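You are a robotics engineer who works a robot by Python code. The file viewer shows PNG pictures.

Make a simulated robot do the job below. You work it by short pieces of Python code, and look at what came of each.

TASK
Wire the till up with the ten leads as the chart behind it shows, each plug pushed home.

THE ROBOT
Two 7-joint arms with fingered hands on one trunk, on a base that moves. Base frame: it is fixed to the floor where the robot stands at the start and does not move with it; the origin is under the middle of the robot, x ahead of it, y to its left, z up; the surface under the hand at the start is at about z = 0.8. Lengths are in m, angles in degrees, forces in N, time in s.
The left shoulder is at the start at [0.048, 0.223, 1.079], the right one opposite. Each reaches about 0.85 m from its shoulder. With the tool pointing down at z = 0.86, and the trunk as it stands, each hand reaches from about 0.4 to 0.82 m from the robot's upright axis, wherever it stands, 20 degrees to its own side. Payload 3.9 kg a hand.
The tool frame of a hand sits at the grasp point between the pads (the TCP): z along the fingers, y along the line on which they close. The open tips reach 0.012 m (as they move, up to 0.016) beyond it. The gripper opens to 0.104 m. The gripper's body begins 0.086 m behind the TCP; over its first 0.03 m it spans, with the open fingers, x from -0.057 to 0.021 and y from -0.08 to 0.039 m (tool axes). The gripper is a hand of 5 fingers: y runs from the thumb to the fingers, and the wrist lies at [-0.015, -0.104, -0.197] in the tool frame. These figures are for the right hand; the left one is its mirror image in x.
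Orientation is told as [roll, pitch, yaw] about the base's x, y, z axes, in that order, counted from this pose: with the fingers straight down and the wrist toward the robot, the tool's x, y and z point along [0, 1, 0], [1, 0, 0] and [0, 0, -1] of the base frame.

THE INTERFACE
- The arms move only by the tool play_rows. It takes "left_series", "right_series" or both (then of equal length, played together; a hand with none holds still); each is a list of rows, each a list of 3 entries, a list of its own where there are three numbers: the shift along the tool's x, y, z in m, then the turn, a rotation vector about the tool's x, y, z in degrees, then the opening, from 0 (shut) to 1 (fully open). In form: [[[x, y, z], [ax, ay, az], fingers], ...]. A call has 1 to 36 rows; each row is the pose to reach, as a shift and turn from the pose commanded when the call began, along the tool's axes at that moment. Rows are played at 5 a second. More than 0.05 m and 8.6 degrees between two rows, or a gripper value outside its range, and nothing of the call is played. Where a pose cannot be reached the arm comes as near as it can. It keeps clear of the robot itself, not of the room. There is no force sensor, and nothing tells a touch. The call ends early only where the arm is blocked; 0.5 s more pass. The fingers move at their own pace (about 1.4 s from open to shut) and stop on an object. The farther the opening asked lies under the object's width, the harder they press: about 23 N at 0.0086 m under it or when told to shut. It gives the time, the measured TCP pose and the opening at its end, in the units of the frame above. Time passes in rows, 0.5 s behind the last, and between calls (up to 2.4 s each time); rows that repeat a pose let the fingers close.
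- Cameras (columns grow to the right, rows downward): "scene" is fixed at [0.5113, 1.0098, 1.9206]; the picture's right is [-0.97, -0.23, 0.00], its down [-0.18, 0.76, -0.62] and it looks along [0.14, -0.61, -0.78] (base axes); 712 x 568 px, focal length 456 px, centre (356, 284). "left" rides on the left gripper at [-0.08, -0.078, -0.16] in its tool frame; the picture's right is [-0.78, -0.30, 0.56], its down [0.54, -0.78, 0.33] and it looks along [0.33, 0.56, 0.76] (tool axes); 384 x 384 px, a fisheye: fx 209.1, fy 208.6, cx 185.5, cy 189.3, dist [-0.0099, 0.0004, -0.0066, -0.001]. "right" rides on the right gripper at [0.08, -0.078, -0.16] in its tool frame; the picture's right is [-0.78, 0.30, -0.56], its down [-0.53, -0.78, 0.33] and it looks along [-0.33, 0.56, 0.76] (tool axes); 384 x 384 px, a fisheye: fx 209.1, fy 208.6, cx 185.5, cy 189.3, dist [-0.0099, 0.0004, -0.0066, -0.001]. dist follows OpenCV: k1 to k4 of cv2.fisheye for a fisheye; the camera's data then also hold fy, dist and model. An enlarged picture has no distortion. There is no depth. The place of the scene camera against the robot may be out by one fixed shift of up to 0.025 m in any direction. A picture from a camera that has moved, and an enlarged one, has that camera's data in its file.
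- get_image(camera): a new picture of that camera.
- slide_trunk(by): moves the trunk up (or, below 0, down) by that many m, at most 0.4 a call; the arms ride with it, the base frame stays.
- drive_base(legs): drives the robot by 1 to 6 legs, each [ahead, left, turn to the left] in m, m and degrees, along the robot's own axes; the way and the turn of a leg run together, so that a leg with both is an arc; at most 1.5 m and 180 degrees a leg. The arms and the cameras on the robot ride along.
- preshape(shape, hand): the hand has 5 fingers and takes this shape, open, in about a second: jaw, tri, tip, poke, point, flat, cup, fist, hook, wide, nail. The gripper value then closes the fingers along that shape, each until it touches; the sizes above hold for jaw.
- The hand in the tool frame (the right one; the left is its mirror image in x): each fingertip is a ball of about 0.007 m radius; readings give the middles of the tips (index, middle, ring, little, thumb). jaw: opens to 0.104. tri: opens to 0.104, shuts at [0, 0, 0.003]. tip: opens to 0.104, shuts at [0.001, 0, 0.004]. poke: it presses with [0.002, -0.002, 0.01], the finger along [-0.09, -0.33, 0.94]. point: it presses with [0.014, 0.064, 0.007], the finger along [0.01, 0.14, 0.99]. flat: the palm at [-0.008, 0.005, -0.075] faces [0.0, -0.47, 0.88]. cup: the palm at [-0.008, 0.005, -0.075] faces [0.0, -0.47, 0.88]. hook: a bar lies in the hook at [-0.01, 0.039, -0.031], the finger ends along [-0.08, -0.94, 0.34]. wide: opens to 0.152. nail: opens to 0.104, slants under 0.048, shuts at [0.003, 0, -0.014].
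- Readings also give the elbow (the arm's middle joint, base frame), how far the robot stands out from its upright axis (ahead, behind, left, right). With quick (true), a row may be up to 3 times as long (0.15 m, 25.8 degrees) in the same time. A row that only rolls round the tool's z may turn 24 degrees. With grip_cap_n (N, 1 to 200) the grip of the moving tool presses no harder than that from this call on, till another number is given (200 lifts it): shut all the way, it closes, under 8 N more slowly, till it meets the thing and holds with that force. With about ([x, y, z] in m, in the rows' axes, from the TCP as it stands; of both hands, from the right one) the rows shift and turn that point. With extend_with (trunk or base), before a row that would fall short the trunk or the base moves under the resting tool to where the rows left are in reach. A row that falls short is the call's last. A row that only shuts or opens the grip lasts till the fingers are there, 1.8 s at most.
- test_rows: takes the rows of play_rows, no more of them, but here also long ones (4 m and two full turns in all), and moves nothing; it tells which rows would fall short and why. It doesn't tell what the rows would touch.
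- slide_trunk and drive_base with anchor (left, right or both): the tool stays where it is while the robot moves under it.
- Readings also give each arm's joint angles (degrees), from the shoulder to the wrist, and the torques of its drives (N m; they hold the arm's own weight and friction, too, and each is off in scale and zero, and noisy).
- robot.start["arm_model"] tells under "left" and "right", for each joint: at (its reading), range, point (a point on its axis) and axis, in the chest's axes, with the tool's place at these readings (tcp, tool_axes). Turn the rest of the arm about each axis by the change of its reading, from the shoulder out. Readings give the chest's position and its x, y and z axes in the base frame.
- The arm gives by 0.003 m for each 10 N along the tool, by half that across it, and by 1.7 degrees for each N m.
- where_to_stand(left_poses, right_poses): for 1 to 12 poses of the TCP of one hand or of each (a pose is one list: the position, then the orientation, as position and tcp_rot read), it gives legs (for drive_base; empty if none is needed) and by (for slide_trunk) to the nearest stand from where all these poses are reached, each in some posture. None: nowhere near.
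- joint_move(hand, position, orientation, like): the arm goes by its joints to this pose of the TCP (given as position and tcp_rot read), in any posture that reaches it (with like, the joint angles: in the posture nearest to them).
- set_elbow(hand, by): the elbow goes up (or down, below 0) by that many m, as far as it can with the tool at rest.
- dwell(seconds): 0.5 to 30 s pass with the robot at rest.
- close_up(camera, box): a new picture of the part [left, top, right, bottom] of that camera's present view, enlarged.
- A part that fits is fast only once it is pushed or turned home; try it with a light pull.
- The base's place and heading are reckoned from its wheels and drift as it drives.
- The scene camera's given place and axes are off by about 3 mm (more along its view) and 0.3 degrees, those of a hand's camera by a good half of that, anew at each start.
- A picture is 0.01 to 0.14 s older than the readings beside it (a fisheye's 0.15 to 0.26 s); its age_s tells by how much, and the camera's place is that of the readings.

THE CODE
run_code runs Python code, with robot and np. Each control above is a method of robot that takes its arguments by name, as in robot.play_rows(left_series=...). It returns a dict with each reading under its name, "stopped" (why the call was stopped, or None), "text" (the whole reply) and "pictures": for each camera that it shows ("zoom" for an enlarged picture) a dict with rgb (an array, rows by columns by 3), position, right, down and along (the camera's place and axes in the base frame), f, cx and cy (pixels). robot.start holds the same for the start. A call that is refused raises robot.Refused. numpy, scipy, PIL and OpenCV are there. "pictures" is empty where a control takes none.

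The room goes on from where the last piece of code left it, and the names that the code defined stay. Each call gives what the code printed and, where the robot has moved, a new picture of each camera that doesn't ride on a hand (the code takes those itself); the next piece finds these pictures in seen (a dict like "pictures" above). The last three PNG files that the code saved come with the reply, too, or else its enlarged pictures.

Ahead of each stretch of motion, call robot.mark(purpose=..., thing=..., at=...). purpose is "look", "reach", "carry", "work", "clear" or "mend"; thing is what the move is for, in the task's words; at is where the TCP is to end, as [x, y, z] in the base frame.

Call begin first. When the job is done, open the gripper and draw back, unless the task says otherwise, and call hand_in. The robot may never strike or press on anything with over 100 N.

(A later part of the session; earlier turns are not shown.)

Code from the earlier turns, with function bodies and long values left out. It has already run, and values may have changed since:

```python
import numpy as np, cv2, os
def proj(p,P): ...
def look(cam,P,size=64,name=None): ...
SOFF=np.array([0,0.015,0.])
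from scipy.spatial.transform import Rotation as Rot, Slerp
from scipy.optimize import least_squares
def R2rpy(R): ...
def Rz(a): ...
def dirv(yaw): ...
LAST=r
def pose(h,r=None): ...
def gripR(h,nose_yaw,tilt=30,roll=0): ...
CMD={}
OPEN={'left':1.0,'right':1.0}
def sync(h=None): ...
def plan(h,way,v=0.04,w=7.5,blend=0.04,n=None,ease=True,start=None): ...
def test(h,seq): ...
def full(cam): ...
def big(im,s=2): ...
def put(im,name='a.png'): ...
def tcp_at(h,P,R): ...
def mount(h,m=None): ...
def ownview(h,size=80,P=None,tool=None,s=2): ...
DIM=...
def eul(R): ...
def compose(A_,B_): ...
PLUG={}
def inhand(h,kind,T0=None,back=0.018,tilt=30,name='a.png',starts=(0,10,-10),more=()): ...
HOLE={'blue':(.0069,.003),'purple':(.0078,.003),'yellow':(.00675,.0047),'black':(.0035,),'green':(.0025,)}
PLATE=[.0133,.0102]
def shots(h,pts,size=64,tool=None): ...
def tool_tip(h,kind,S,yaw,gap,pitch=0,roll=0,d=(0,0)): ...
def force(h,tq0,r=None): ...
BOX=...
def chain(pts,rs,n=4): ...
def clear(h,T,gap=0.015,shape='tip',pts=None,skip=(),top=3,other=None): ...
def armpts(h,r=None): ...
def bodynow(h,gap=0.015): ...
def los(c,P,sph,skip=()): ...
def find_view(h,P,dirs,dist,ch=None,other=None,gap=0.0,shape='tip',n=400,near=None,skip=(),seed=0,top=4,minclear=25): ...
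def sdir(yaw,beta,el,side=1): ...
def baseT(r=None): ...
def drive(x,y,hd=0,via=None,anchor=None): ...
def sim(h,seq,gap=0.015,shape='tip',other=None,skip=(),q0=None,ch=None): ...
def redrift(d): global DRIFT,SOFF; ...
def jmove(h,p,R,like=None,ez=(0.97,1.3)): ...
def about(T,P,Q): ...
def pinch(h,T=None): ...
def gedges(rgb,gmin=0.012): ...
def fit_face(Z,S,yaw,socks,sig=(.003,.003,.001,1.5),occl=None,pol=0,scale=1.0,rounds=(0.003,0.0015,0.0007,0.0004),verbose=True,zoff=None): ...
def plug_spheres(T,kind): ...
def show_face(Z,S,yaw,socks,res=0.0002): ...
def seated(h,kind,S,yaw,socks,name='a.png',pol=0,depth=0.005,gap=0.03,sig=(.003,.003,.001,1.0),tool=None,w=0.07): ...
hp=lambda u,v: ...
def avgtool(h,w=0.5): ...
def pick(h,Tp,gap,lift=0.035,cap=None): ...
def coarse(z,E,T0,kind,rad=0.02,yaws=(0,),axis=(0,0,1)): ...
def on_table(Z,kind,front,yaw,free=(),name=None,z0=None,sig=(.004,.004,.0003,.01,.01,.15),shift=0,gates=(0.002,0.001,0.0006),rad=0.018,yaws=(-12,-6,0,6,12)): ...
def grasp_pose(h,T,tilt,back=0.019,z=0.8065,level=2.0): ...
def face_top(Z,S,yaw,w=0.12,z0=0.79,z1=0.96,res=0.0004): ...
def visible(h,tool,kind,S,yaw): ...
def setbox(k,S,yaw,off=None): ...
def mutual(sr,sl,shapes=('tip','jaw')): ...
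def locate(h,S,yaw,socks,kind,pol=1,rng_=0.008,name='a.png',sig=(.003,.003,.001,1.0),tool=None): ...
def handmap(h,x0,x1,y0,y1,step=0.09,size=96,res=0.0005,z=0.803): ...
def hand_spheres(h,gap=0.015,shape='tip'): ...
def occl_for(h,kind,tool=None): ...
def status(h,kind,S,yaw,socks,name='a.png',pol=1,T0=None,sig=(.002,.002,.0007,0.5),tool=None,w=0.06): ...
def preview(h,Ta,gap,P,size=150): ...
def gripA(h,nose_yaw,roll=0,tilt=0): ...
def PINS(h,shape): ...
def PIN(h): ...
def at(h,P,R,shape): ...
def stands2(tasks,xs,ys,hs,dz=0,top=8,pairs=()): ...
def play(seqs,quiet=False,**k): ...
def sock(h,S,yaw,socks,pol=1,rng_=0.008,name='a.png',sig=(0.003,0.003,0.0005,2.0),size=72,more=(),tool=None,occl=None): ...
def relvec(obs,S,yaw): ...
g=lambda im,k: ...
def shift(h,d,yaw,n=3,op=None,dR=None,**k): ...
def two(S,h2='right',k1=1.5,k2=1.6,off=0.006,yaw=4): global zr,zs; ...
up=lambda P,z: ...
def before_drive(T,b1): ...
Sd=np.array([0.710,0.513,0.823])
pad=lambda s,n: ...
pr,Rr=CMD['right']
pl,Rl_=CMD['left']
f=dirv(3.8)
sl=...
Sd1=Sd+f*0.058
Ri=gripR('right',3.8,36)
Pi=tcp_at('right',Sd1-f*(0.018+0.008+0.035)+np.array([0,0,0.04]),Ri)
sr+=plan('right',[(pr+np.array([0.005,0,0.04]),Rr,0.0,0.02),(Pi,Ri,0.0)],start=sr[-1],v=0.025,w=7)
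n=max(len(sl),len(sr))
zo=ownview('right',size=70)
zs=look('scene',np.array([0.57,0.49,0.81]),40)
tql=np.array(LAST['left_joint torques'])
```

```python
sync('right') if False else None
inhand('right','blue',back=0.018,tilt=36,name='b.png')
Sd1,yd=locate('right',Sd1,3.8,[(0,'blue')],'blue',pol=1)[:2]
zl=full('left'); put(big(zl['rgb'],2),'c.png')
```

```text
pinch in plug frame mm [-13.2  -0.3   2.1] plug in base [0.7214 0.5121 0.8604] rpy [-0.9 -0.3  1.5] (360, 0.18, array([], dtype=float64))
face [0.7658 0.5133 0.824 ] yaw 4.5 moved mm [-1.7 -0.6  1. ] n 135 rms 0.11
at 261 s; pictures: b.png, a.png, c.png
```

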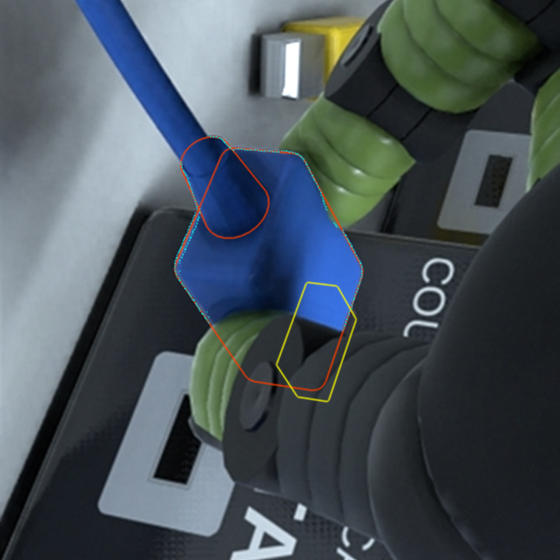

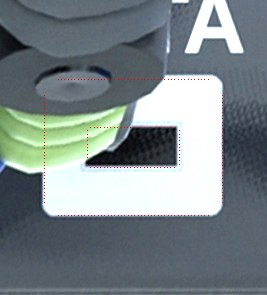

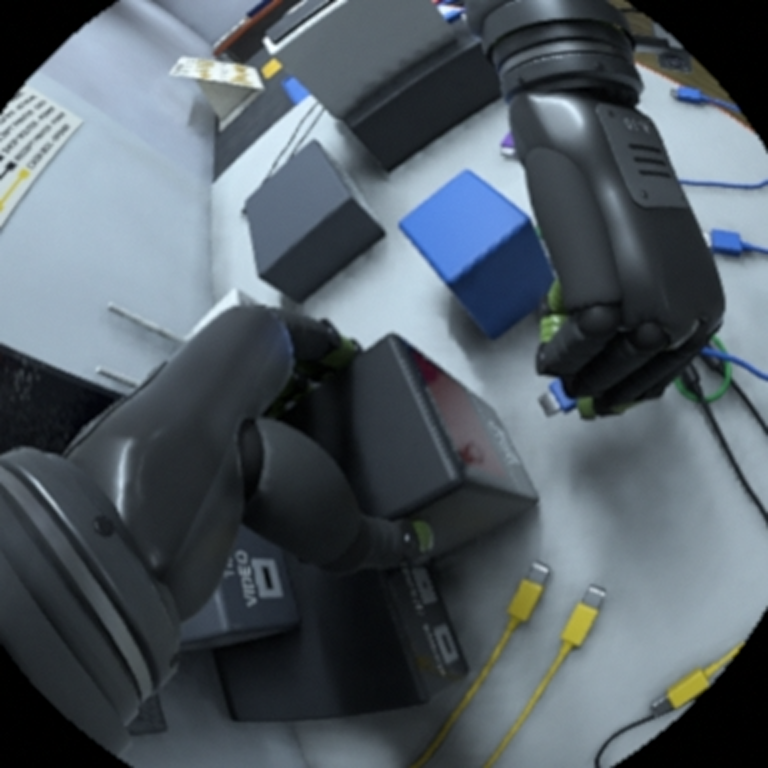

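```python
BOX['scanner']=(tuple((Sd1+dirv(94.3)*0.0385)[:2]),4.3,0.09,0.077,0.8,0.943)
yd=4.3
Tt=tool_tip('right','blue',Sd1,yd,0.004)
Th=tool_tip('right','blue',Sd1,yd,-0.005)
print(clear('right',Tt,0.016,'tip'),clear('right',Th,0.016,'tip'))
s=plan('right',[(Tt[0]-dirv(yd)*0.012+np.array([0,0,0.004]),Tt[1],0.0,0.008),(Tt[0],Tt[1],0.0)],v=0.015)
sim('right',s,gap=0.016,shape='tip'); t_=test('right',s); print(t_)
robot.mark(purpose='work',thing='blue plug into the scanner DATA socket',at=[float(x) for x in Th[0]])
if 'every row' in t_: play({'right':s})
```

```text
[(11.0, 'scanner', 'little'), (19.2, 'table', 'index'), (26.3, 'speaker', 'thumb')] [(2.0, 'scanner', 'little'), (19.2, 'table', 'index'), (25.6, 'speaker', 'thumb')]
right rows 6 clear (11.0, 'scanner', 'little', 5) margin 3 ikerr 0.0001 q [ 119.    3. -144.   77.   34.   21.   30.]
every row is in reach
right fingertips at the last pose, as now bent (base frame): [[0.74, 0.525, 0.826], [0.711, 0.506, 0.882], [0.721, 0.505, 0.898], [0.728, 0.505, 0.909], [0.743, 0.498, 0.827]]
right [0.7376 0.5116 0.8299] [-35.8, -0.9, 96.4] gap 0.0084 q [ 118    4 -143   78   31   21   32] elb [0.43 0.28 1.18] err mm [-0.2 -0.5  0.1] deg 0.2
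at 262 s; pictures: scene
```

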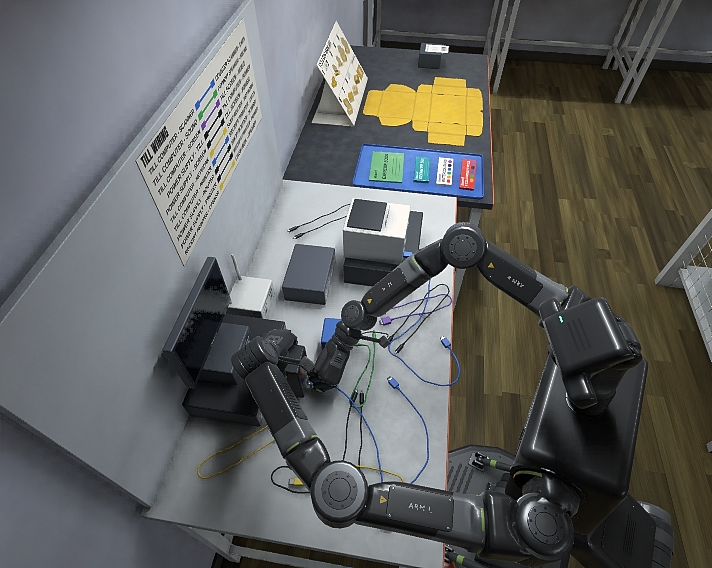

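```python
o=status('right','blue',Sd1,yd,[(0,'blue')],name='a.png',pol=1)
zl=shots('left',[Sd1-dirv(4)*0.008],size=32,tool=pose('left'))[0]; put(g(big(zl['rgb'],2),1.4),'b.png')
zs=look('scene',Sd1-dirv(4)*0.008,30); put(g(zs['rgb'],1.6),'c.png')
```

```text
face [0.7679 0.5145 0.8248] yaw 4.3 moved mm [2.1 1.2 0.8] n 29 rms 0.07
plug rpy [-2.9 -1.2  7. ] pinch [-12.6  -0.1   1.8] (382, 0.18) tip in socket frame mm (in,left,up) [-6.1 -0.1  0.4]
at 262 s; pictures: a.png, b.png, c.png
```

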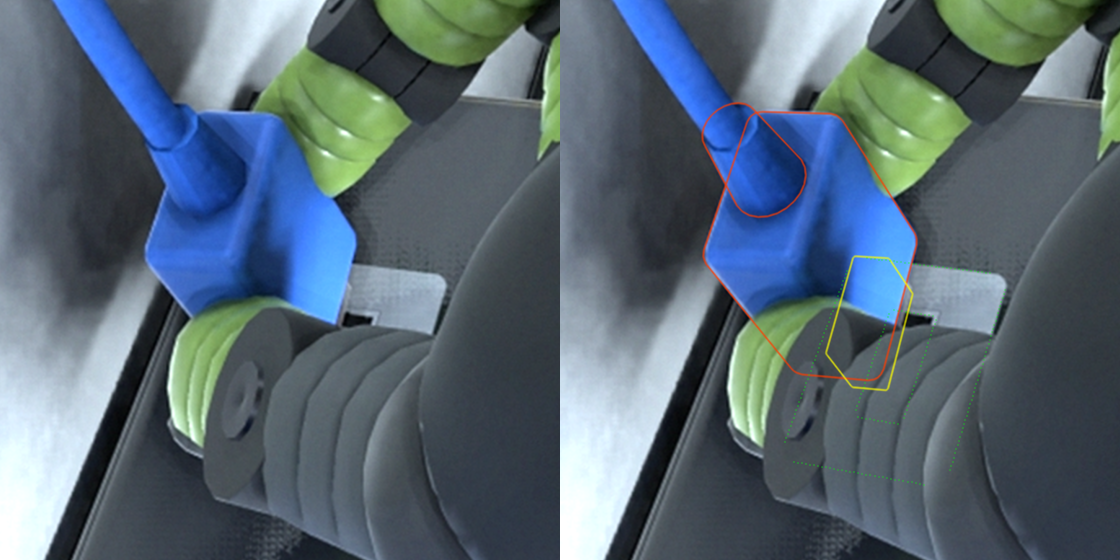

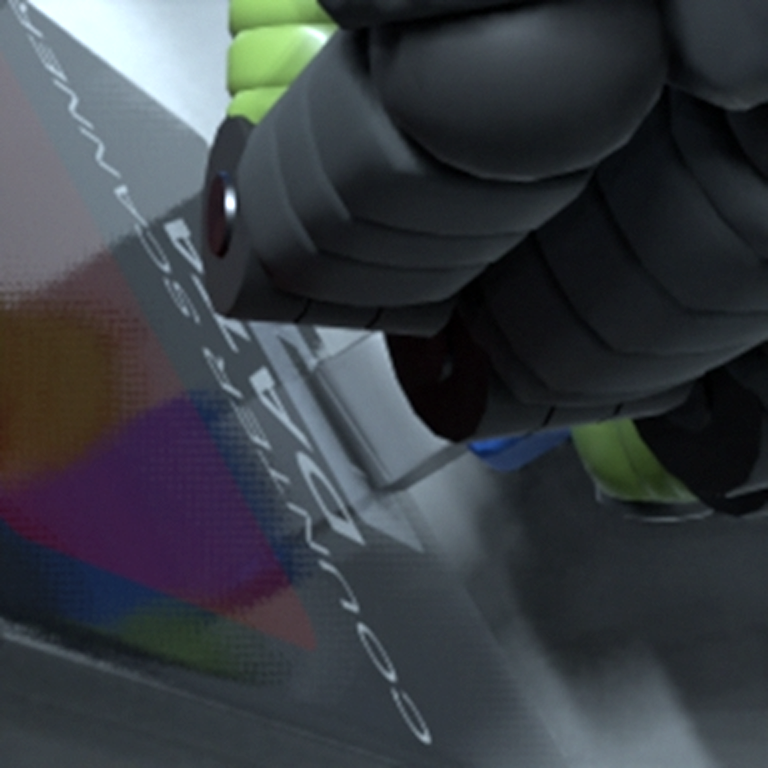

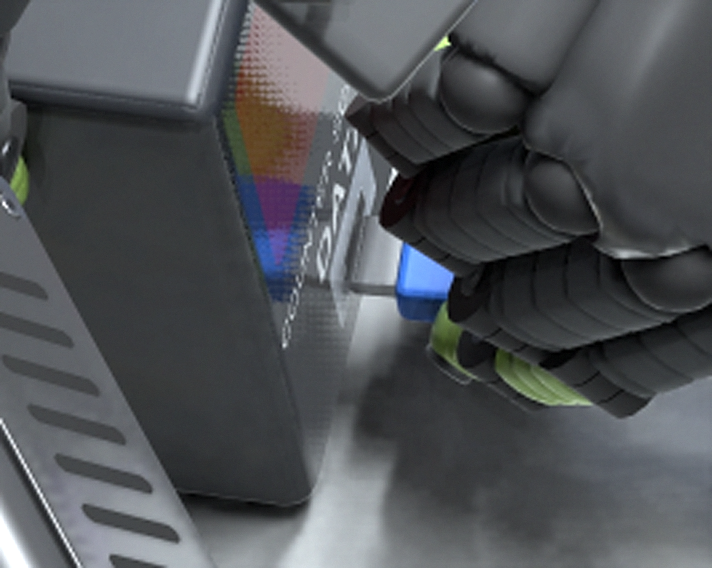

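```python
def nose_pts(T,kind):
    d=DIM[kind]; o=[]
    for x in (0,d['Ln']):
        for y,z in ((1,1),(-1,1),(-1,-1),(1,-1)): o.append(T[0]+T[1]@np.array([x,y*d['wn'],z*d['hn']]))
    return np.array(o)
def rect_pts(S,yaw,w,h): return np.array([S+dirv(yaw+90)*y*w+np.array([0,0,z*h]) for y,z in ((1,1),(-1,1),(-1,-1),(1,-1))])
def overlay(z,S,yaw,kind,T=None,s=2,gain=1.4,duv=(0,0)):
    im=g(big(z['rgb'],s) if s!=1 else z['rgb'],gain).copy()
    P=lambda X:np.round((proj(z,X)*s+(s-1)/2+np.array(duv))*8).astype(np.int32)
    cv2.polylines(im,[P(rect_pts(S,yaw,*PLATE))],True,(0,255,0),1,cv2.LINE_AA,3)
    H=HOLE[kind]
    if len(H)==2: cv2.polylines(im,[P(rect_pts(S,yaw,*H))],True,(0,255,0),1,cv2.LINE_AA,3)
    else: cv2.polylines(im,[P(np.array([S+dirv(yaw+90)*H[0]*np.cos(a)+np.array([0,0,H[0]*np.sin(a)]) for a in np.linspace(0,6.283,24)]))],True,(0,255,0),1,cv2.LINE_AA,3)
    if T is not None:
        N=P(nose_pts(T,kind))
        for a in ([0,1,2,3],[4,5,6,7],[0,1,5,4],[3,2,6,7]): cv2.polylines(im,[N[a]],True,(255,255,0),1,cv2.LINE_AA,3)
        print('plate',np.round(P(rect_pts(S,yaw,*PLATE))/8).tolist(),'nose front',np.round(N[4:]/8).tolist())
    return im
Tp=compose(CMD['right'],PLUG['right'])
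print(Tp[0],eul(Tp[1]))
put(overlay(zl,Sd1,yd,'blue',Tp),'a.png'); put(overlay(zs,Sd1-SOFF,yd,'blue',(Tp[0]-SOFF,Tp[1]),s=1,gain=1.8),'b.png')
```

```text
[0.7539 0.513  0.825 ] [-2.9 -1.2  7. ]
plate [[335.0, 537.0], [186.0, 276.0], [256.0, 327.0], [401.0, 574.0]] nose front [[365.0, 464.0], [289.0, 350.0], [302.0, 359.0], [377.0, 472.0]]
plate [[310.0, 275.0], [346.0, 129.0], [356.0, 186.0], [320.0, 332.0]] nose front [[347.0, 264.0], [360.0, 196.0], [362.0, 207.0], [349.0, 275.0]]
at 262 s; pictures: a.png, b.png
```

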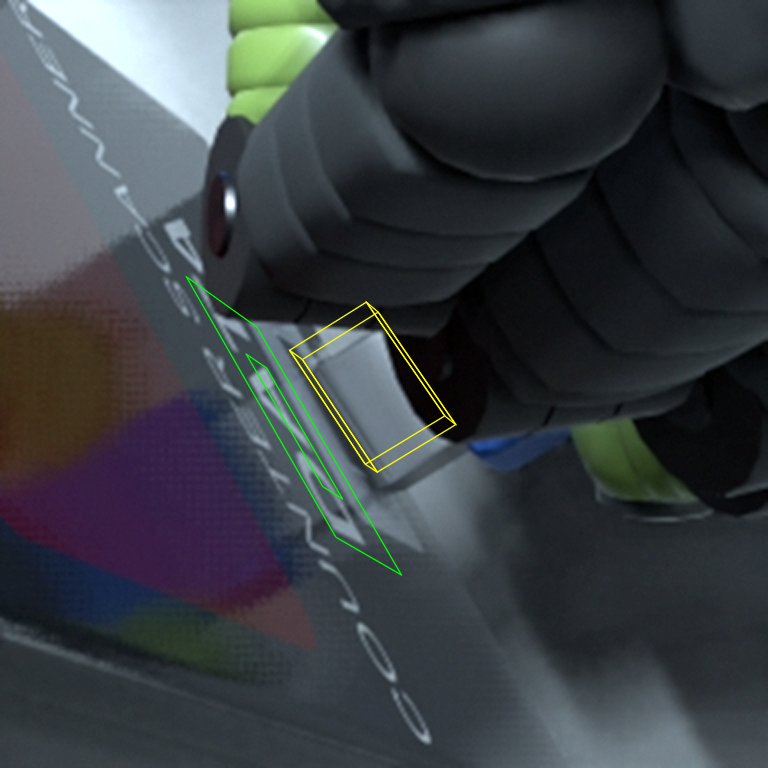

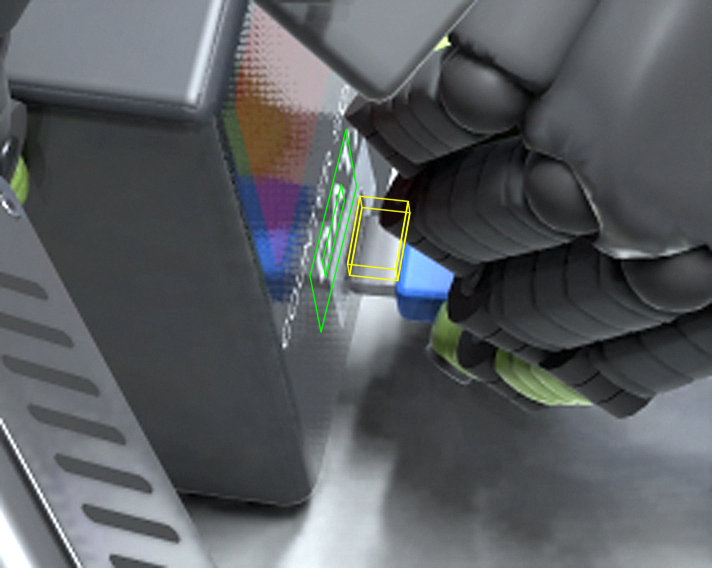

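```python
def rel3(S,yaw,Tp,kind,own=None,obs=(),w=1.0):
    """own=(camera position, tip in socket frame mm); obs: (picture, scale, plate corner index or None for hole, uv, nose corner index 0..3 or None for tip, uv)"""
    Q=Rz(yaw); N=nose_pts(Tp,kind)[4:]; tip=N.mean(0); PL=rect_pts(S,yaw,*PLATE)
    def f(d):
        r=[]; sh=S+Q@d-tip
        if own is not None:
            ray=S-np.array(own[0]); ray=Q.T@ray/np.linalg.norm(ray); e=d*1000-np.array(own[1]); r+=list((e-ray*(e@ray))*1.5)+[(e@ray)/15]
        for z,s,ip,up_,ins,un in obs:
            a=S if ip is None else PL[ip]; b=(tip if ins is None else N[ins])+sh
            r+=list(((proj(z,b)-proj(z,a))-(np.array(un,float)-np.array(up_,float))/s)/z['f']*np.linalg.norm(S-z['position'])*1000*w)
        return np.array(r)
    s=least_squares(f,Q.T@(tip-S),x_scale=0.001)
    C=np.linalg.inv(s.jac.T@s.jac)
    print('tip (in,left,up) mm',np.round(s.x*1000,1),'+-',np.round(np.sqrt(np.diag(C))*1000*0.3,1),'res',np.round(s.fun,1))
    return s.x
cam=compose(CMD['right'],mount('right'))[0]
d=rel3(Sd1,yd,Tp,'blue',own=(cam,(-6.1,-0.1,0.4)),obs=[(zl,2,3,(422,551),0,(383,487)),(zl,2,3,(422,551),1,(316,368)),(zs,1,3,(342,327),0,(349,283))])
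c=lambda im,u,v,r,k:big(np.ascontiguousarray(im[v-r:v+r,u-r:u+r]),k)
put(np.hstack([c(g(big(zl['rgb'],2),1.8),350,440,150,2),c(g(zs['rgb'],2.0),360,260,100,3)]),'a.png')
```

```text
tip (in,left,up) mm [-1.   3.1 -2.6] +- [0.2 0.1 0.2] res [-0.6  0.8 -0.4  0.4 -0.1 -0.2 -0.9  0.3  0.3 -0.7]
at 262 s; pictures: a.png
```

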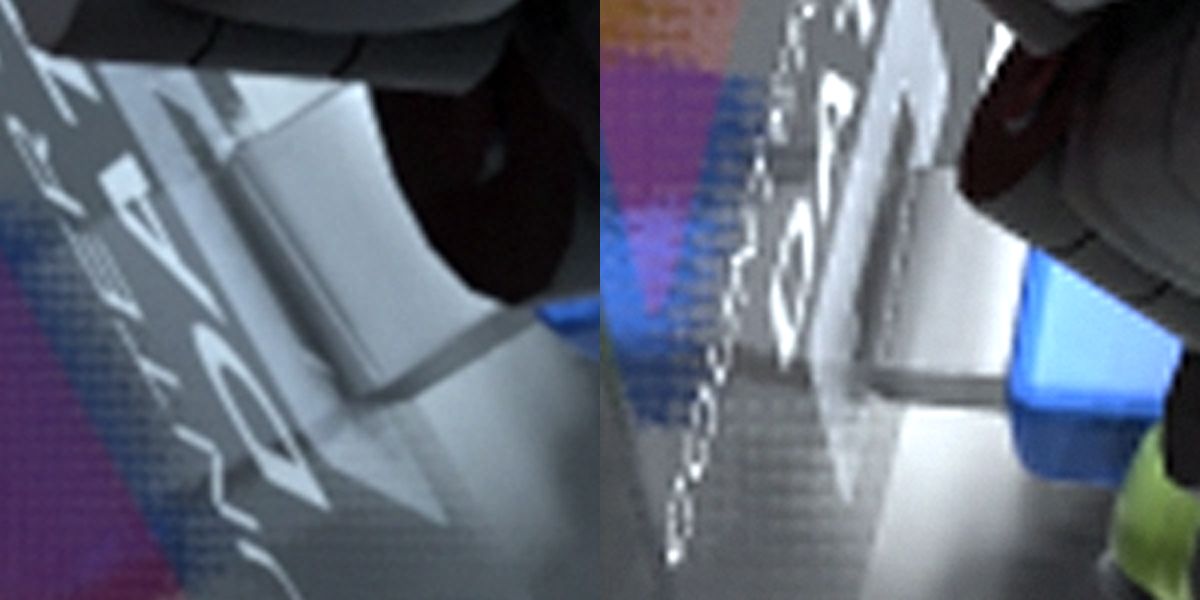

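```python
p,R=CMD['right']; Q=Rz(yd)
play({'right':[(p+Q@np.array([-0.002,-0.001,0.001]),R,0.0),(p+Q@np.array([-0.001,-0.0030,0.0025]),R,0.0)]})
```

```text
right [0.7384 0.5097 0.8331] [-35.8, -0.8, 96.3] gap 0.008 q [ 118    6 -142   78   28   20   34] elb [0.43 0.27 1.18] err mm [1.4 0.6 0.8] deg 0.4
at 263 s; pictures: scene
```

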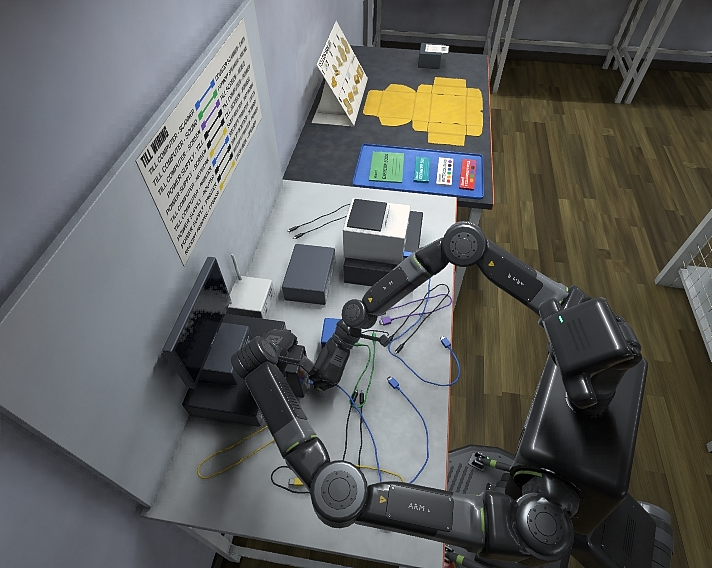

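```python
ZT=0.8015
Sd1=np.array([0.7627,0.5118,0.8265])
o=status('right','blue',Sd1,yd,[(0,'blue')],name='b.png',pol=1)
zl=shots('left',[Sd1-dirv(4)*0.005],size=32,tool=pose('left'))[0]
zs=look('scene',Sd1-dirv(4)*0.005,30)
put(np.hstack([c(g(big(zl['rgb'],2),1.8),350,440,150,2),c(g(zs['rgb'],2.0),360,260,100,3)]),'a.png')
```

```text
face [0.7637 0.5127 0.827 ] yaw 4.3 moved mm [1.  0.9 0.5] n 36 rms 0.08
plug rpy [-9.3 -1.3 12.8] pinch [-13.2   0.3   1.5] (341, 0.16) tip in socket frame mm (in,left,up) [-3.1  0.   1.4]
at 263 s; pictures: b.png, a.png
```

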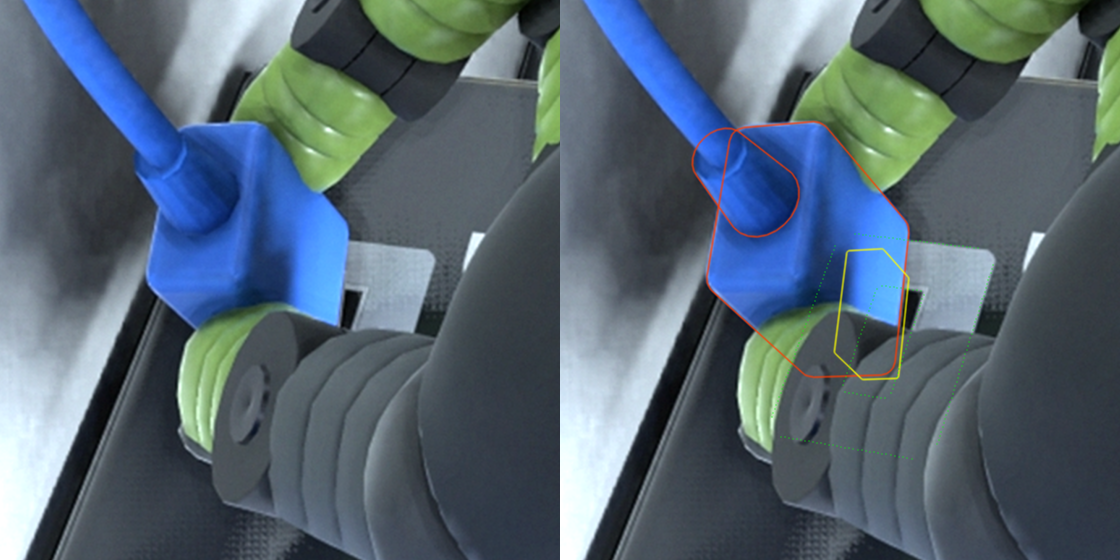

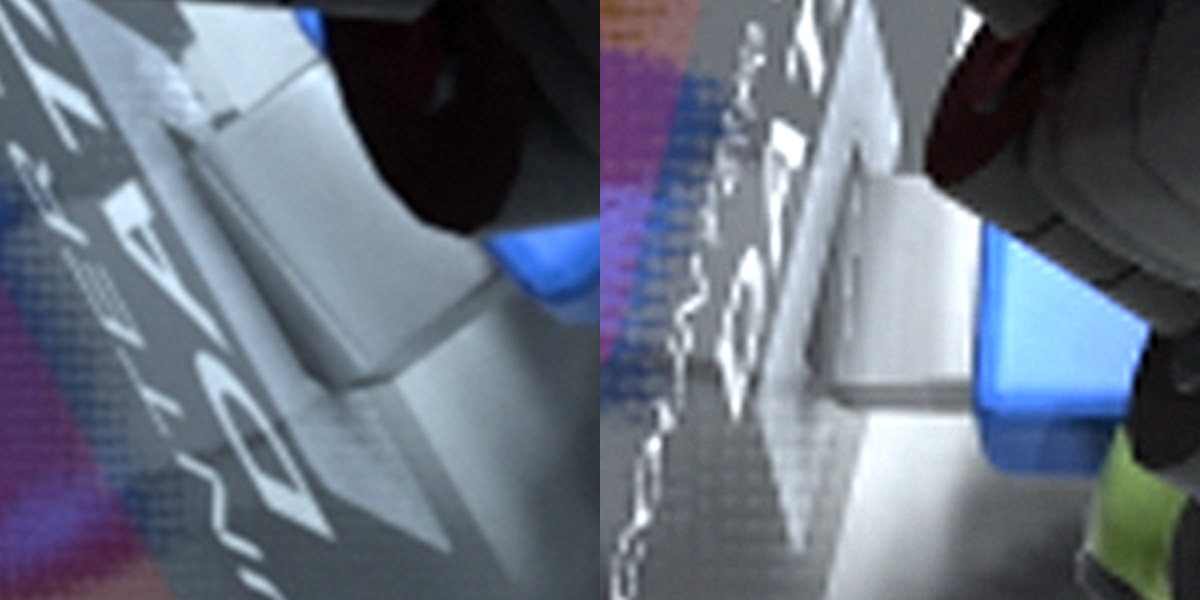

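```python
p,R=CMD['right']
robot.mark(purpose='mend',thing='blue plug at the scanner DATA socket',at=[float(x) for x in p-dirv(yd)*0.004])
play({'right':[(p+Q@np.array([-0.004,0,0]),R,0.0)]})
```

```text
right [0.7352 0.5086 0.8322] [-35.8, -0.8, 96.4] gap 0.0084 q [ 118    7 -141   79   26   19   36] elb [0.43 0.27 1.18] err mm [ 2.1 -0.2 -0.1] deg 0.3
at 264 s; pictures: scene
```

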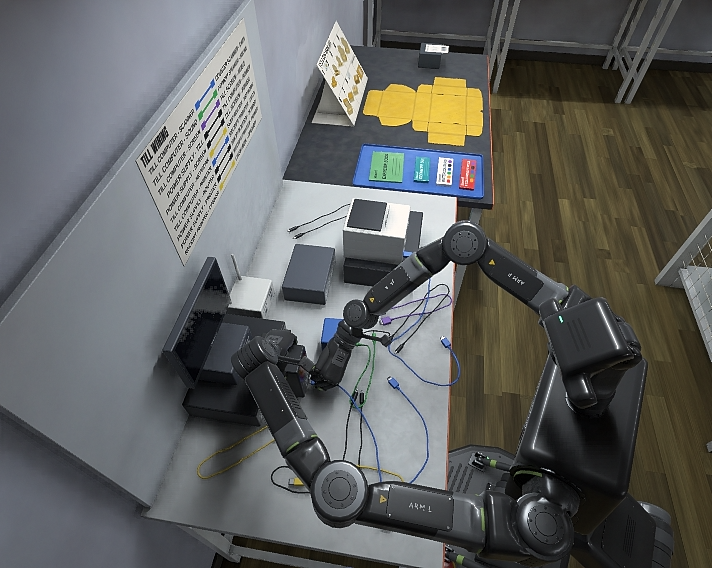

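```python
o=status('right','blue',Sd1,yd,[(0,'blue')],name='b.png',pol=1,tool=pose('right'))
print(o)
zl=shots('left',[Sd1-dirv(4)*0.005],size=32,tool=pose('left'))[0]
zs=look('scene',Sd1-dirv(4)*0.005,30)
put(np.hstack([c(g(big(zl['rgb'],2),1.8),400,440,150,2),c(g(zs['rgb'],2.0),360,260,100,3)]),'a.png')
```

```text
face [0.7645 0.5121 0.8271] yaw 4.3 moved mm [1.8 0.3 0.6] n 34 rms 0.07
plug rpy [-7.9 -0.8 10. ] pinch [-13.5   0.    2.1] (350, 0.17) tip in socket frame mm (in,left,up) [-5.7 -0.7  0.8]
((array([0.751 , 0.5096, 0.8278]), array([[ 0.9846, -0.1704, -0.0383],
       [ 0.174 ,  0.9758,  0.1327],
       [ 0.0148, -0.1374,  0.9904]])), array([0.7645, 0.5121, 0.8271]), np.float64(4.279214376575249), array([-0.0057, -0.0007,  0.0008]))
at 264 s; pictures: b.png, a.png
```

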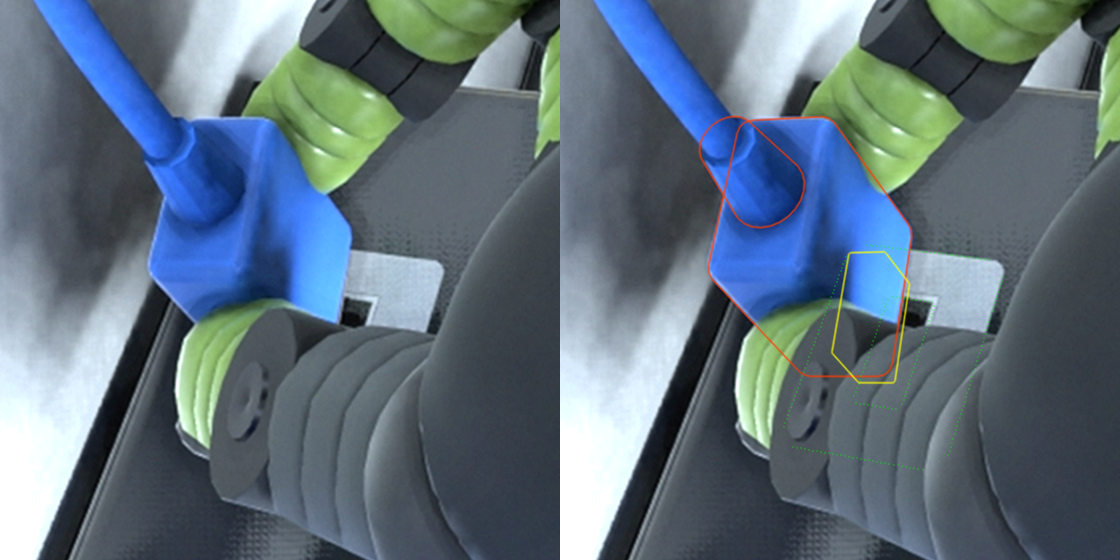

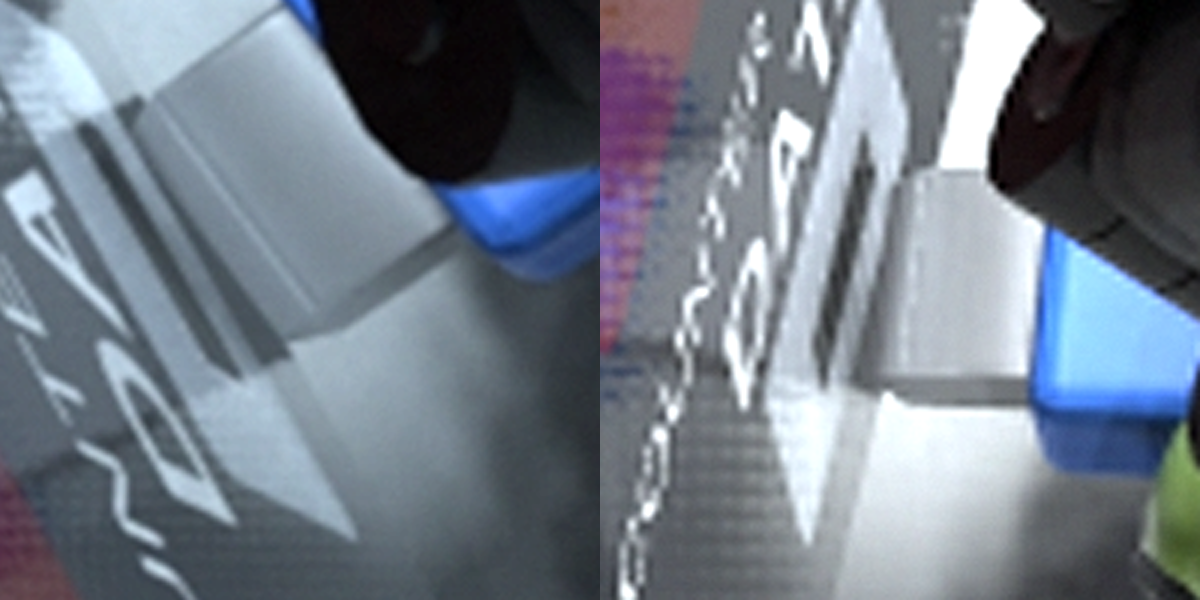

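```python
def square(h,Tp,kind,yaw,d,rp=None,n=3,pitch=0):
    """turn the hand about the plug's tip so that the plug is square to the face, and shift by d (in,left,up)"""
    Rp=Tp[1] if rp is None else Rot.from_euler('xyz',rp,degrees=True).as_matrix()
    tip=Tp[0]+Tp[1][:,0]*DIM[kind]['Ln']; pm=pose(h)[0]
    D=Rot.from_euler('xyz',[0,pitch,yaw],degrees=True).as_matrix()@Rp.T
    p,R=CMD[h]; pn=p+(tip+D@(pm-tip)-pm)+Rz(yaw)@np.array(d,float)
    return plan(h,[(pn,D@R,OPEN[h])],n=n)
s=square('right',o[0],'blue',yd,[0,-0.0008,0.0005],rp=[-7,-0.8,10])
print(s[-1][0],R2rpy(s[-1][1]),clear('right',s[-1][:2],0.016,'tip')); t_=test('right',s); print(t_)
robot.mark(purpose='work',thing='blue plug into the scanner DATA socket',at=[float(x) for x in s[-1][0]+dirv(yd)*0.01])
if 'every' in t_: play({'right':s})
```

```text
[0.7331 0.5098 0.8333] [-34.4754  -7.8775  90.871 ] [(13.0, 'scanner', 'little'), (21.2, 'speaker', 'wrist'), (21.8, 'table', 'thumb')]
every row is in reach
right fingertips at the last pose, as now bent (base frame): [[0.736, 0.523, 0.83], [0.707, 0.5, 0.886], [0.717, 0.496, 0.901], [0.724, 0.494, 0.911], [0.738, 0.496, 0.83]]
right [0.7342 0.5102 0.8333] [-34.5, -7.9, 90.7] gap 0.0084 q [ 113   12 -133   81   20   15   42] elb [0.42 0.24 1.15] err mm [ 1.1  0.4 -0. ] deg 0.2
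at 265 s; pictures: scene
```

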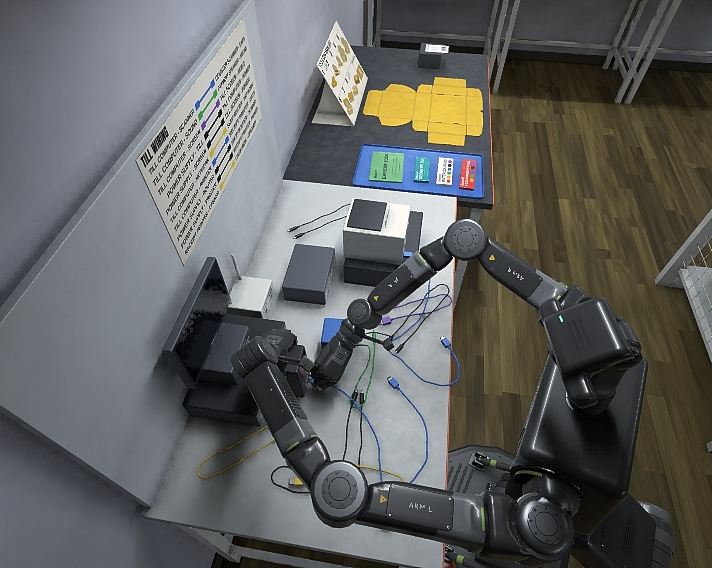

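```python
o=status('right','blue',Sd1,yd,[(0,'blue')],name='b.png',pol=1,tool=pose('right'))
zl=shots('left',[Sd1-dirv(4)*0.005],size=32,tool=pose('left'))[0]
zs=look('scene',Sd1-dirv(4)*0.005,30)
put(np.hstack([c(g(big(zl['rgb'],2),1.8),400,440,150,2),c(g(zs['rgb'],2.0),360,260,100,3)]),'a.png')
```

```text
face [0.7636 0.5131 0.8271] yaw 4.3 moved mm [0.9 1.3 0.6] n 44 rms 0.10
plug rpy [ 4.8  1.1 -0.7] pinch [-13.7  -0.    2.5] (371, 0.18) tip in socket frame mm (in,left,up) [-6.7 -3.4  0.2]
at 265 s; pictures: b.png, a.png
```

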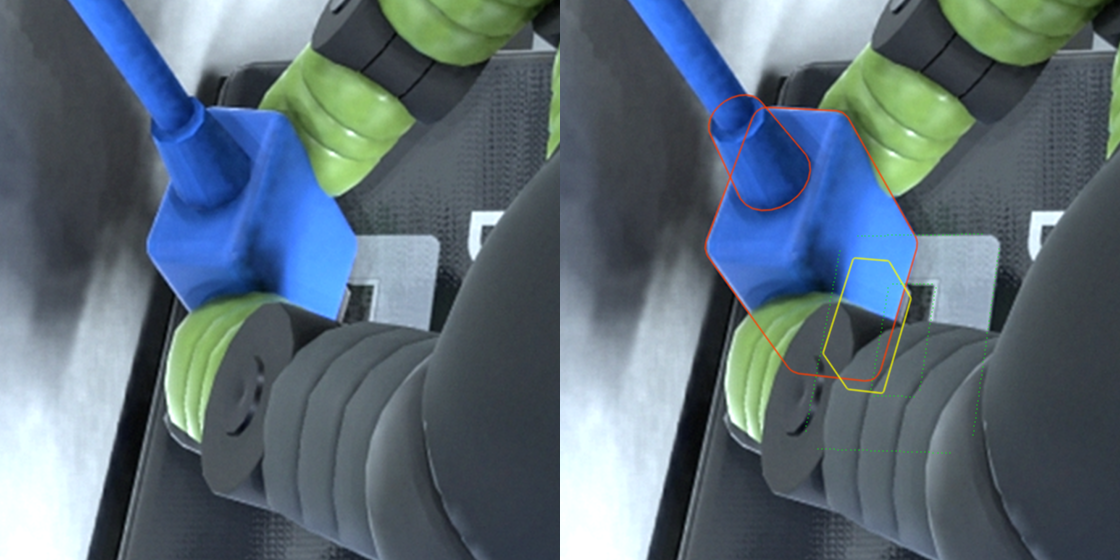

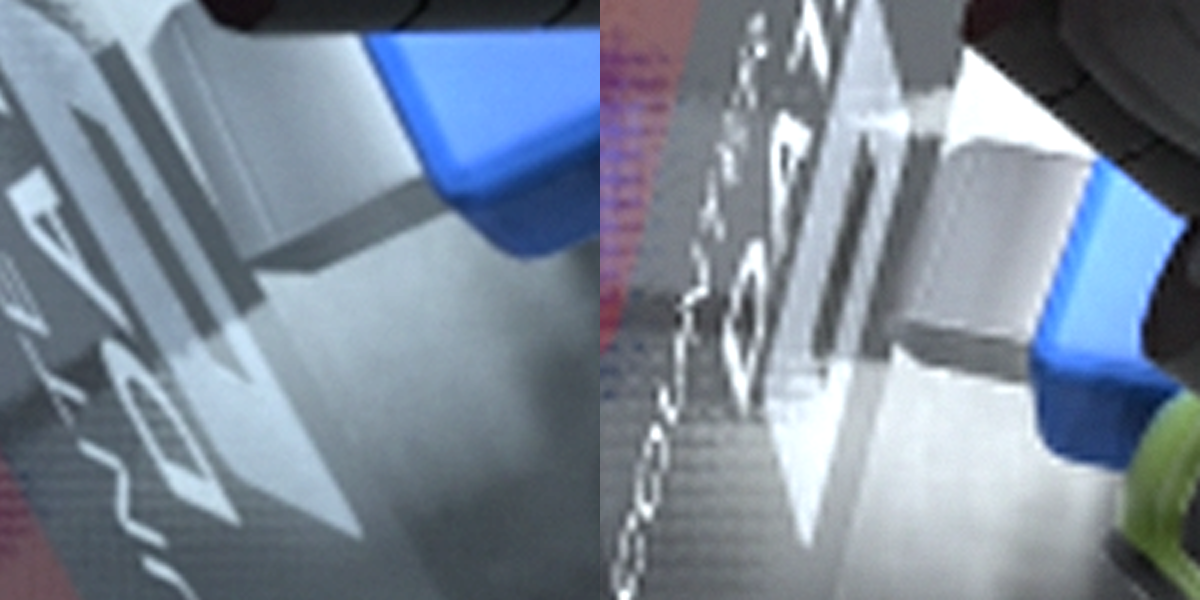

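```python
s=square('right',o[0],'blue',yd,[0.0015,0.0019,0.0009],rp=[4.5,0.5,-0.3],n=2)
play({'right':s})
```

```text
right [0.7345 0.5115 0.8333] [-35.1, -3.4, 95.3] gap 0.0082 q [ 115   10 -135   79   13   19   46] elb [0.43 0.25 1.16] err mm [ 0.1  1.1 -0.6] deg 0.3
at 267 s; pictures: scene
```

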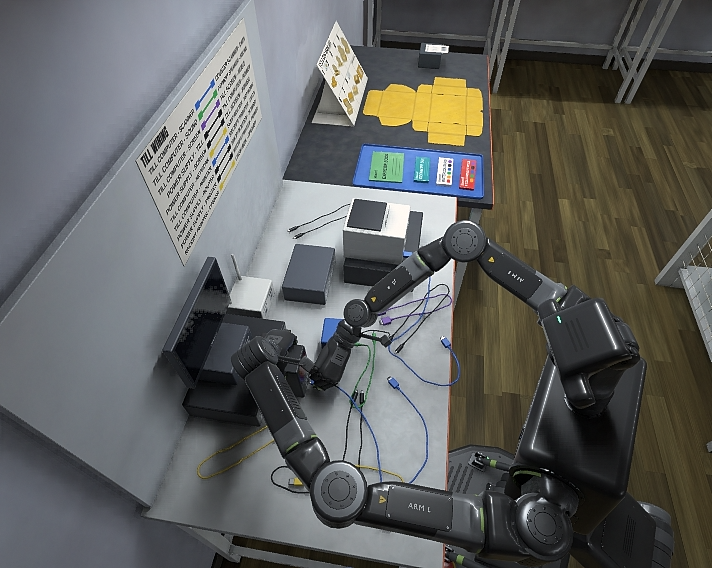

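```python
o=status('right','blue',Sd1,yd,[(0,'blue')],name='b.png',pol=1,tool=pose('right'))
zl=shots('left',[Sd1-dirv(4)*0.005],size=32,tool=pose('left'))[0]
zs=look('scene',Sd1-dirv(4)*0.005,30)
put(np.hstack([c(g(big(zl['rgb'],2),1.8),400,440,150,2),c(g(zs['rgb'],2.0),360,260,100,3)]),'a.png')
```

```text
face [0.7635 0.5129 0.8269] yaw 4.3 moved mm [0.8 1.1 0.4] n 26 rms 0.06
plug rpy [-0.9  0.   6. ] pinch [-13.4  -0.1   2.9] (366, 0.17) tip in socket frame mm (in,left,up) [-5.4  0.2  1. ]
at 267 s; pictures: b.png, a.png
```

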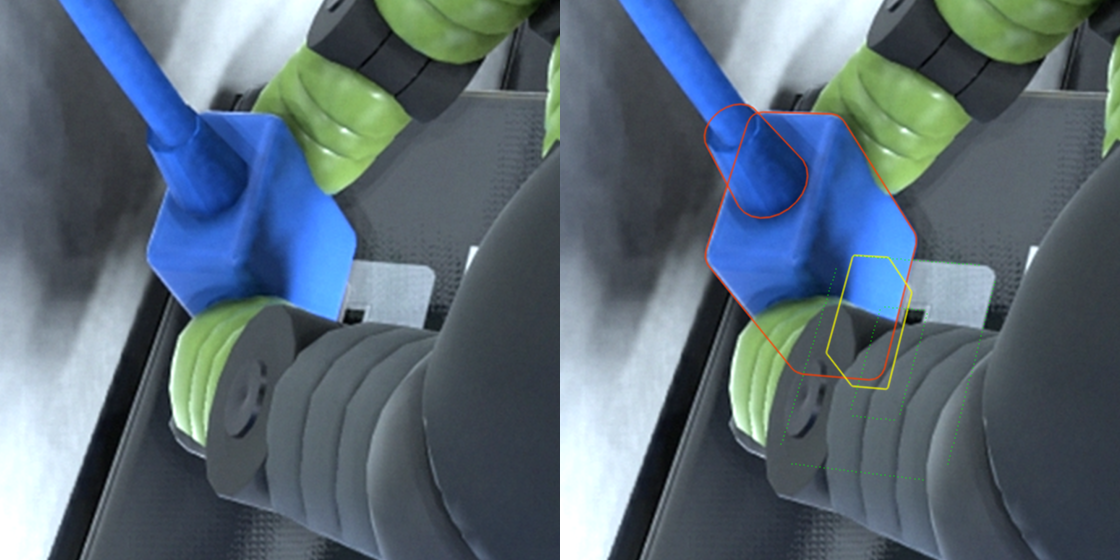

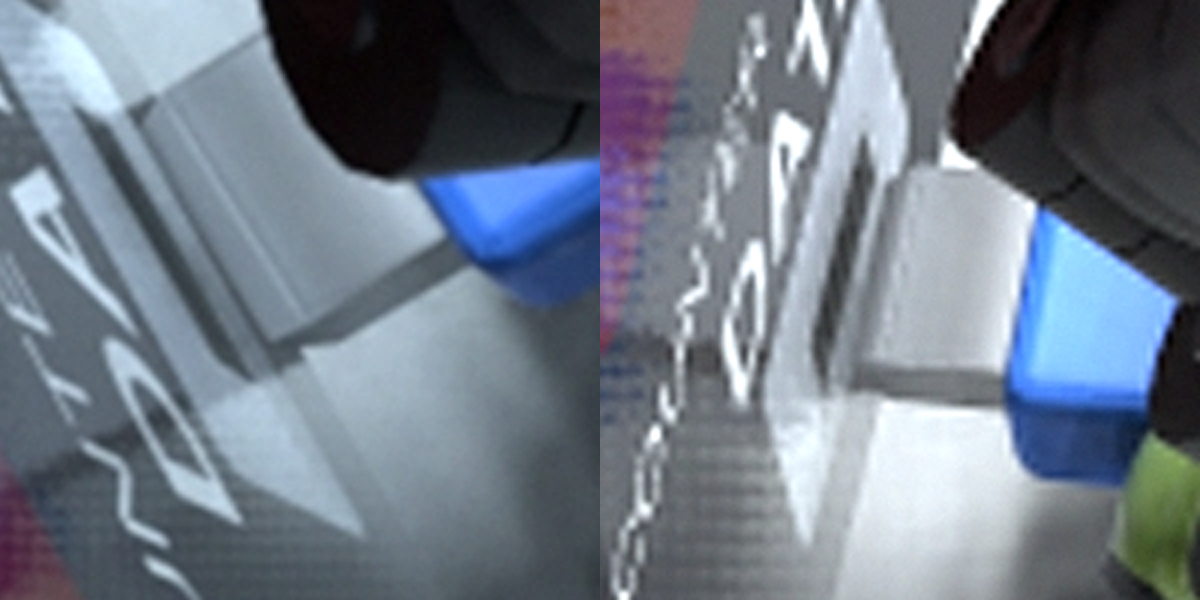

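```python
def pushin(h,yaw,xs,d=(0,0),op=None,**k):
    tq0=np.array(LAST[h+'_joint torques']); p0=pose(h)[0].copy(); p,R=CMD[h]; Q=Rz(yaw)
    play({h:[(p+Q@np.array([x,d[0],d[1]]),R,OPEN[h] if op is None else op) for x in xs]},quiet=True,**k)
    print('force',np.round(Q.T@force(h,tq0),1),'moved mm',np.round(Q.T@(pose(h)[0]-p0)*1000,1),'lag mm',np.round(Q.T@(pose(h)[0]-CMD[h][0])*1000,1),'tips',LAST[h+'_fingertips'][0],LAST[h+'_fingertips'][4])
pushin('right',yd,[0.0005,0.002,0.004,0.007,0.010,0.013,0.015],d=(-0.0012,0.0002))
```

```text
force [12.1  1.1 -0.7] moved mm [11.   0.2  0.5] lag mm [-3.7  2.5 -0.3] tips [0.0019, 0.0112, 0.0037] [-0.0002, -0.0143, 0.0036]
at 268 s; pictures: scene
```

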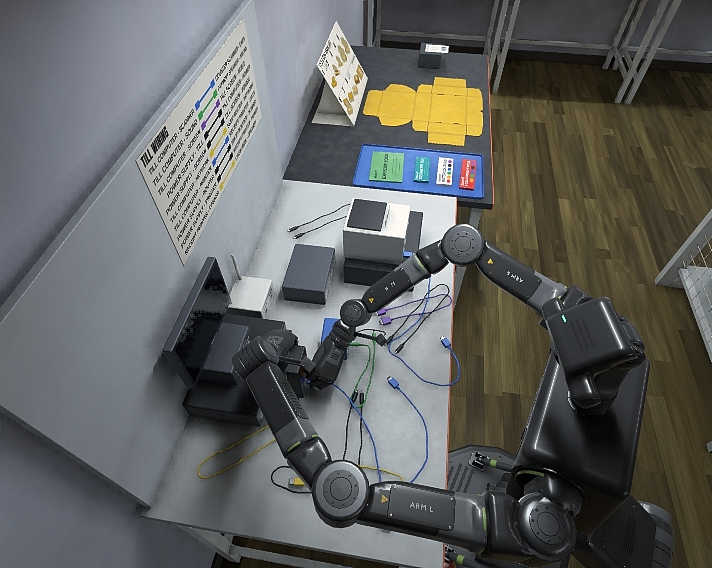

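```python
o=status('right','blue',Sd1,yd,[(0,'blue')],name='b.png',pol=1,tool=pose('right'))
zl=shots('left',[Sd1-dirv(4)*0.005],size=32,tool=pose('left'))[0]
zs=look('scene',Sd1-dirv(4)*0.005,30)
put(np.hstack([c(g(big(zl['rgb'],2),1.8),400,440,150,2),c(g(zs['rgb'],2.0),360,260,100,3)]),'a.png')
```

```text
face [0.7619 0.5116 0.8263] yaw 4.3 moved mm [-0.8 -0.2 -0.2] n 32 rms 0.06
plug rpy [-0.   6.7  7.6] pinch [-12.3   0.1   2.8] (331, 0.16) tip in socket frame mm (in,left,up) [ 4.8  1.9 -1.2]
at 268 s; pictures: b.png, a.png
```

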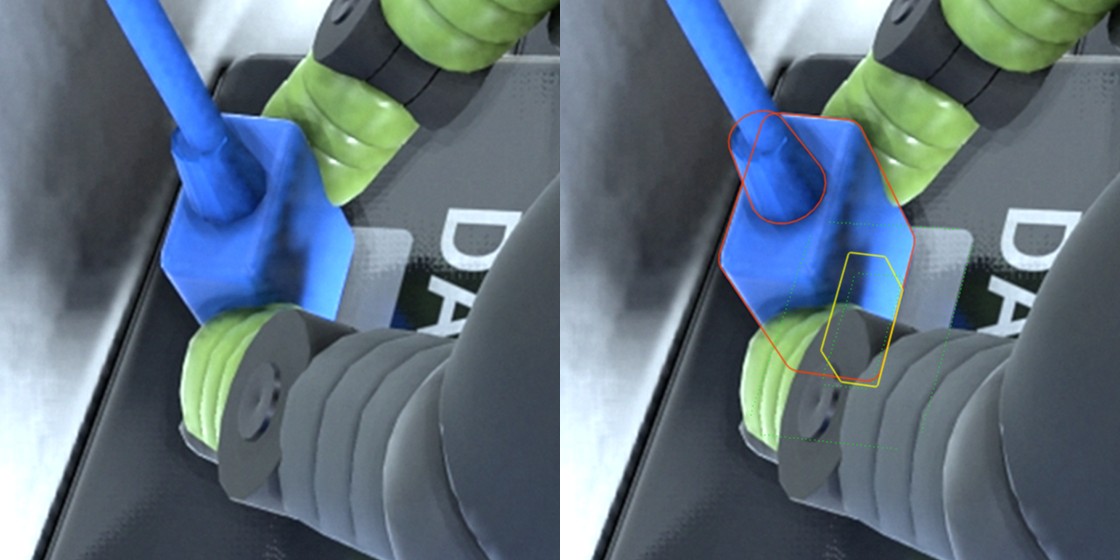

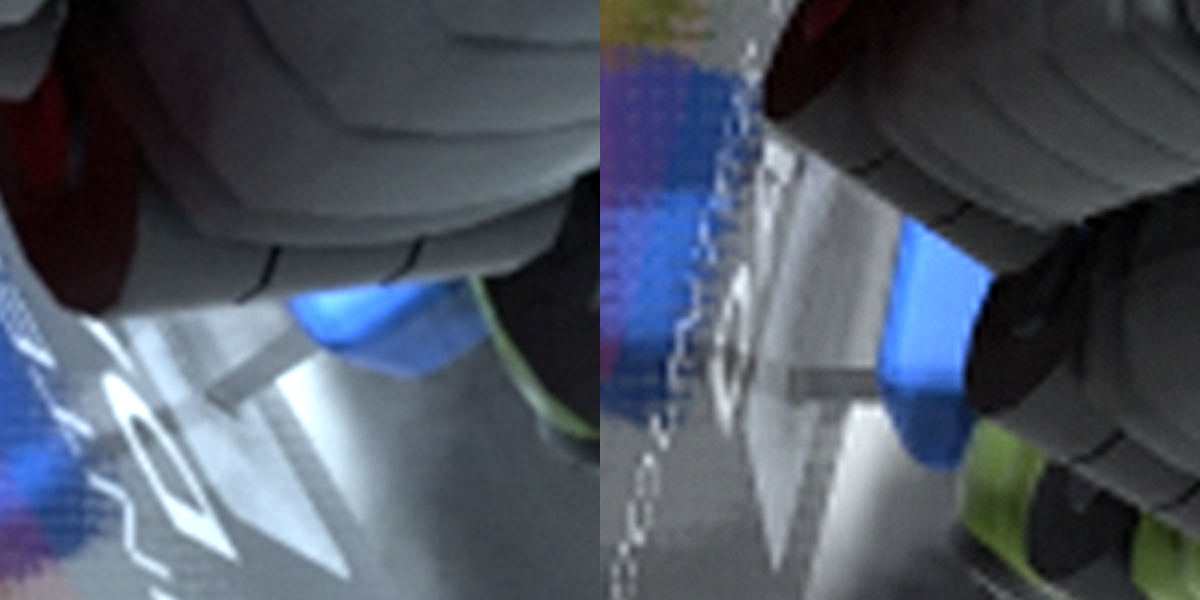

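```python
pushin('right',yd,[0.002,0.004,0.006],d=(0,-0.0015))
```

```text
force [ 8.4  1.2 -2. ] moved mm [ 2.4 -0.6 -1.1] lag mm [-7.4  1.9  0.1] tips [0.0019, 0.0111, 0.0038] [0.0006, -0.0155, 0.0043]
at 269 s; pictures: scene
```

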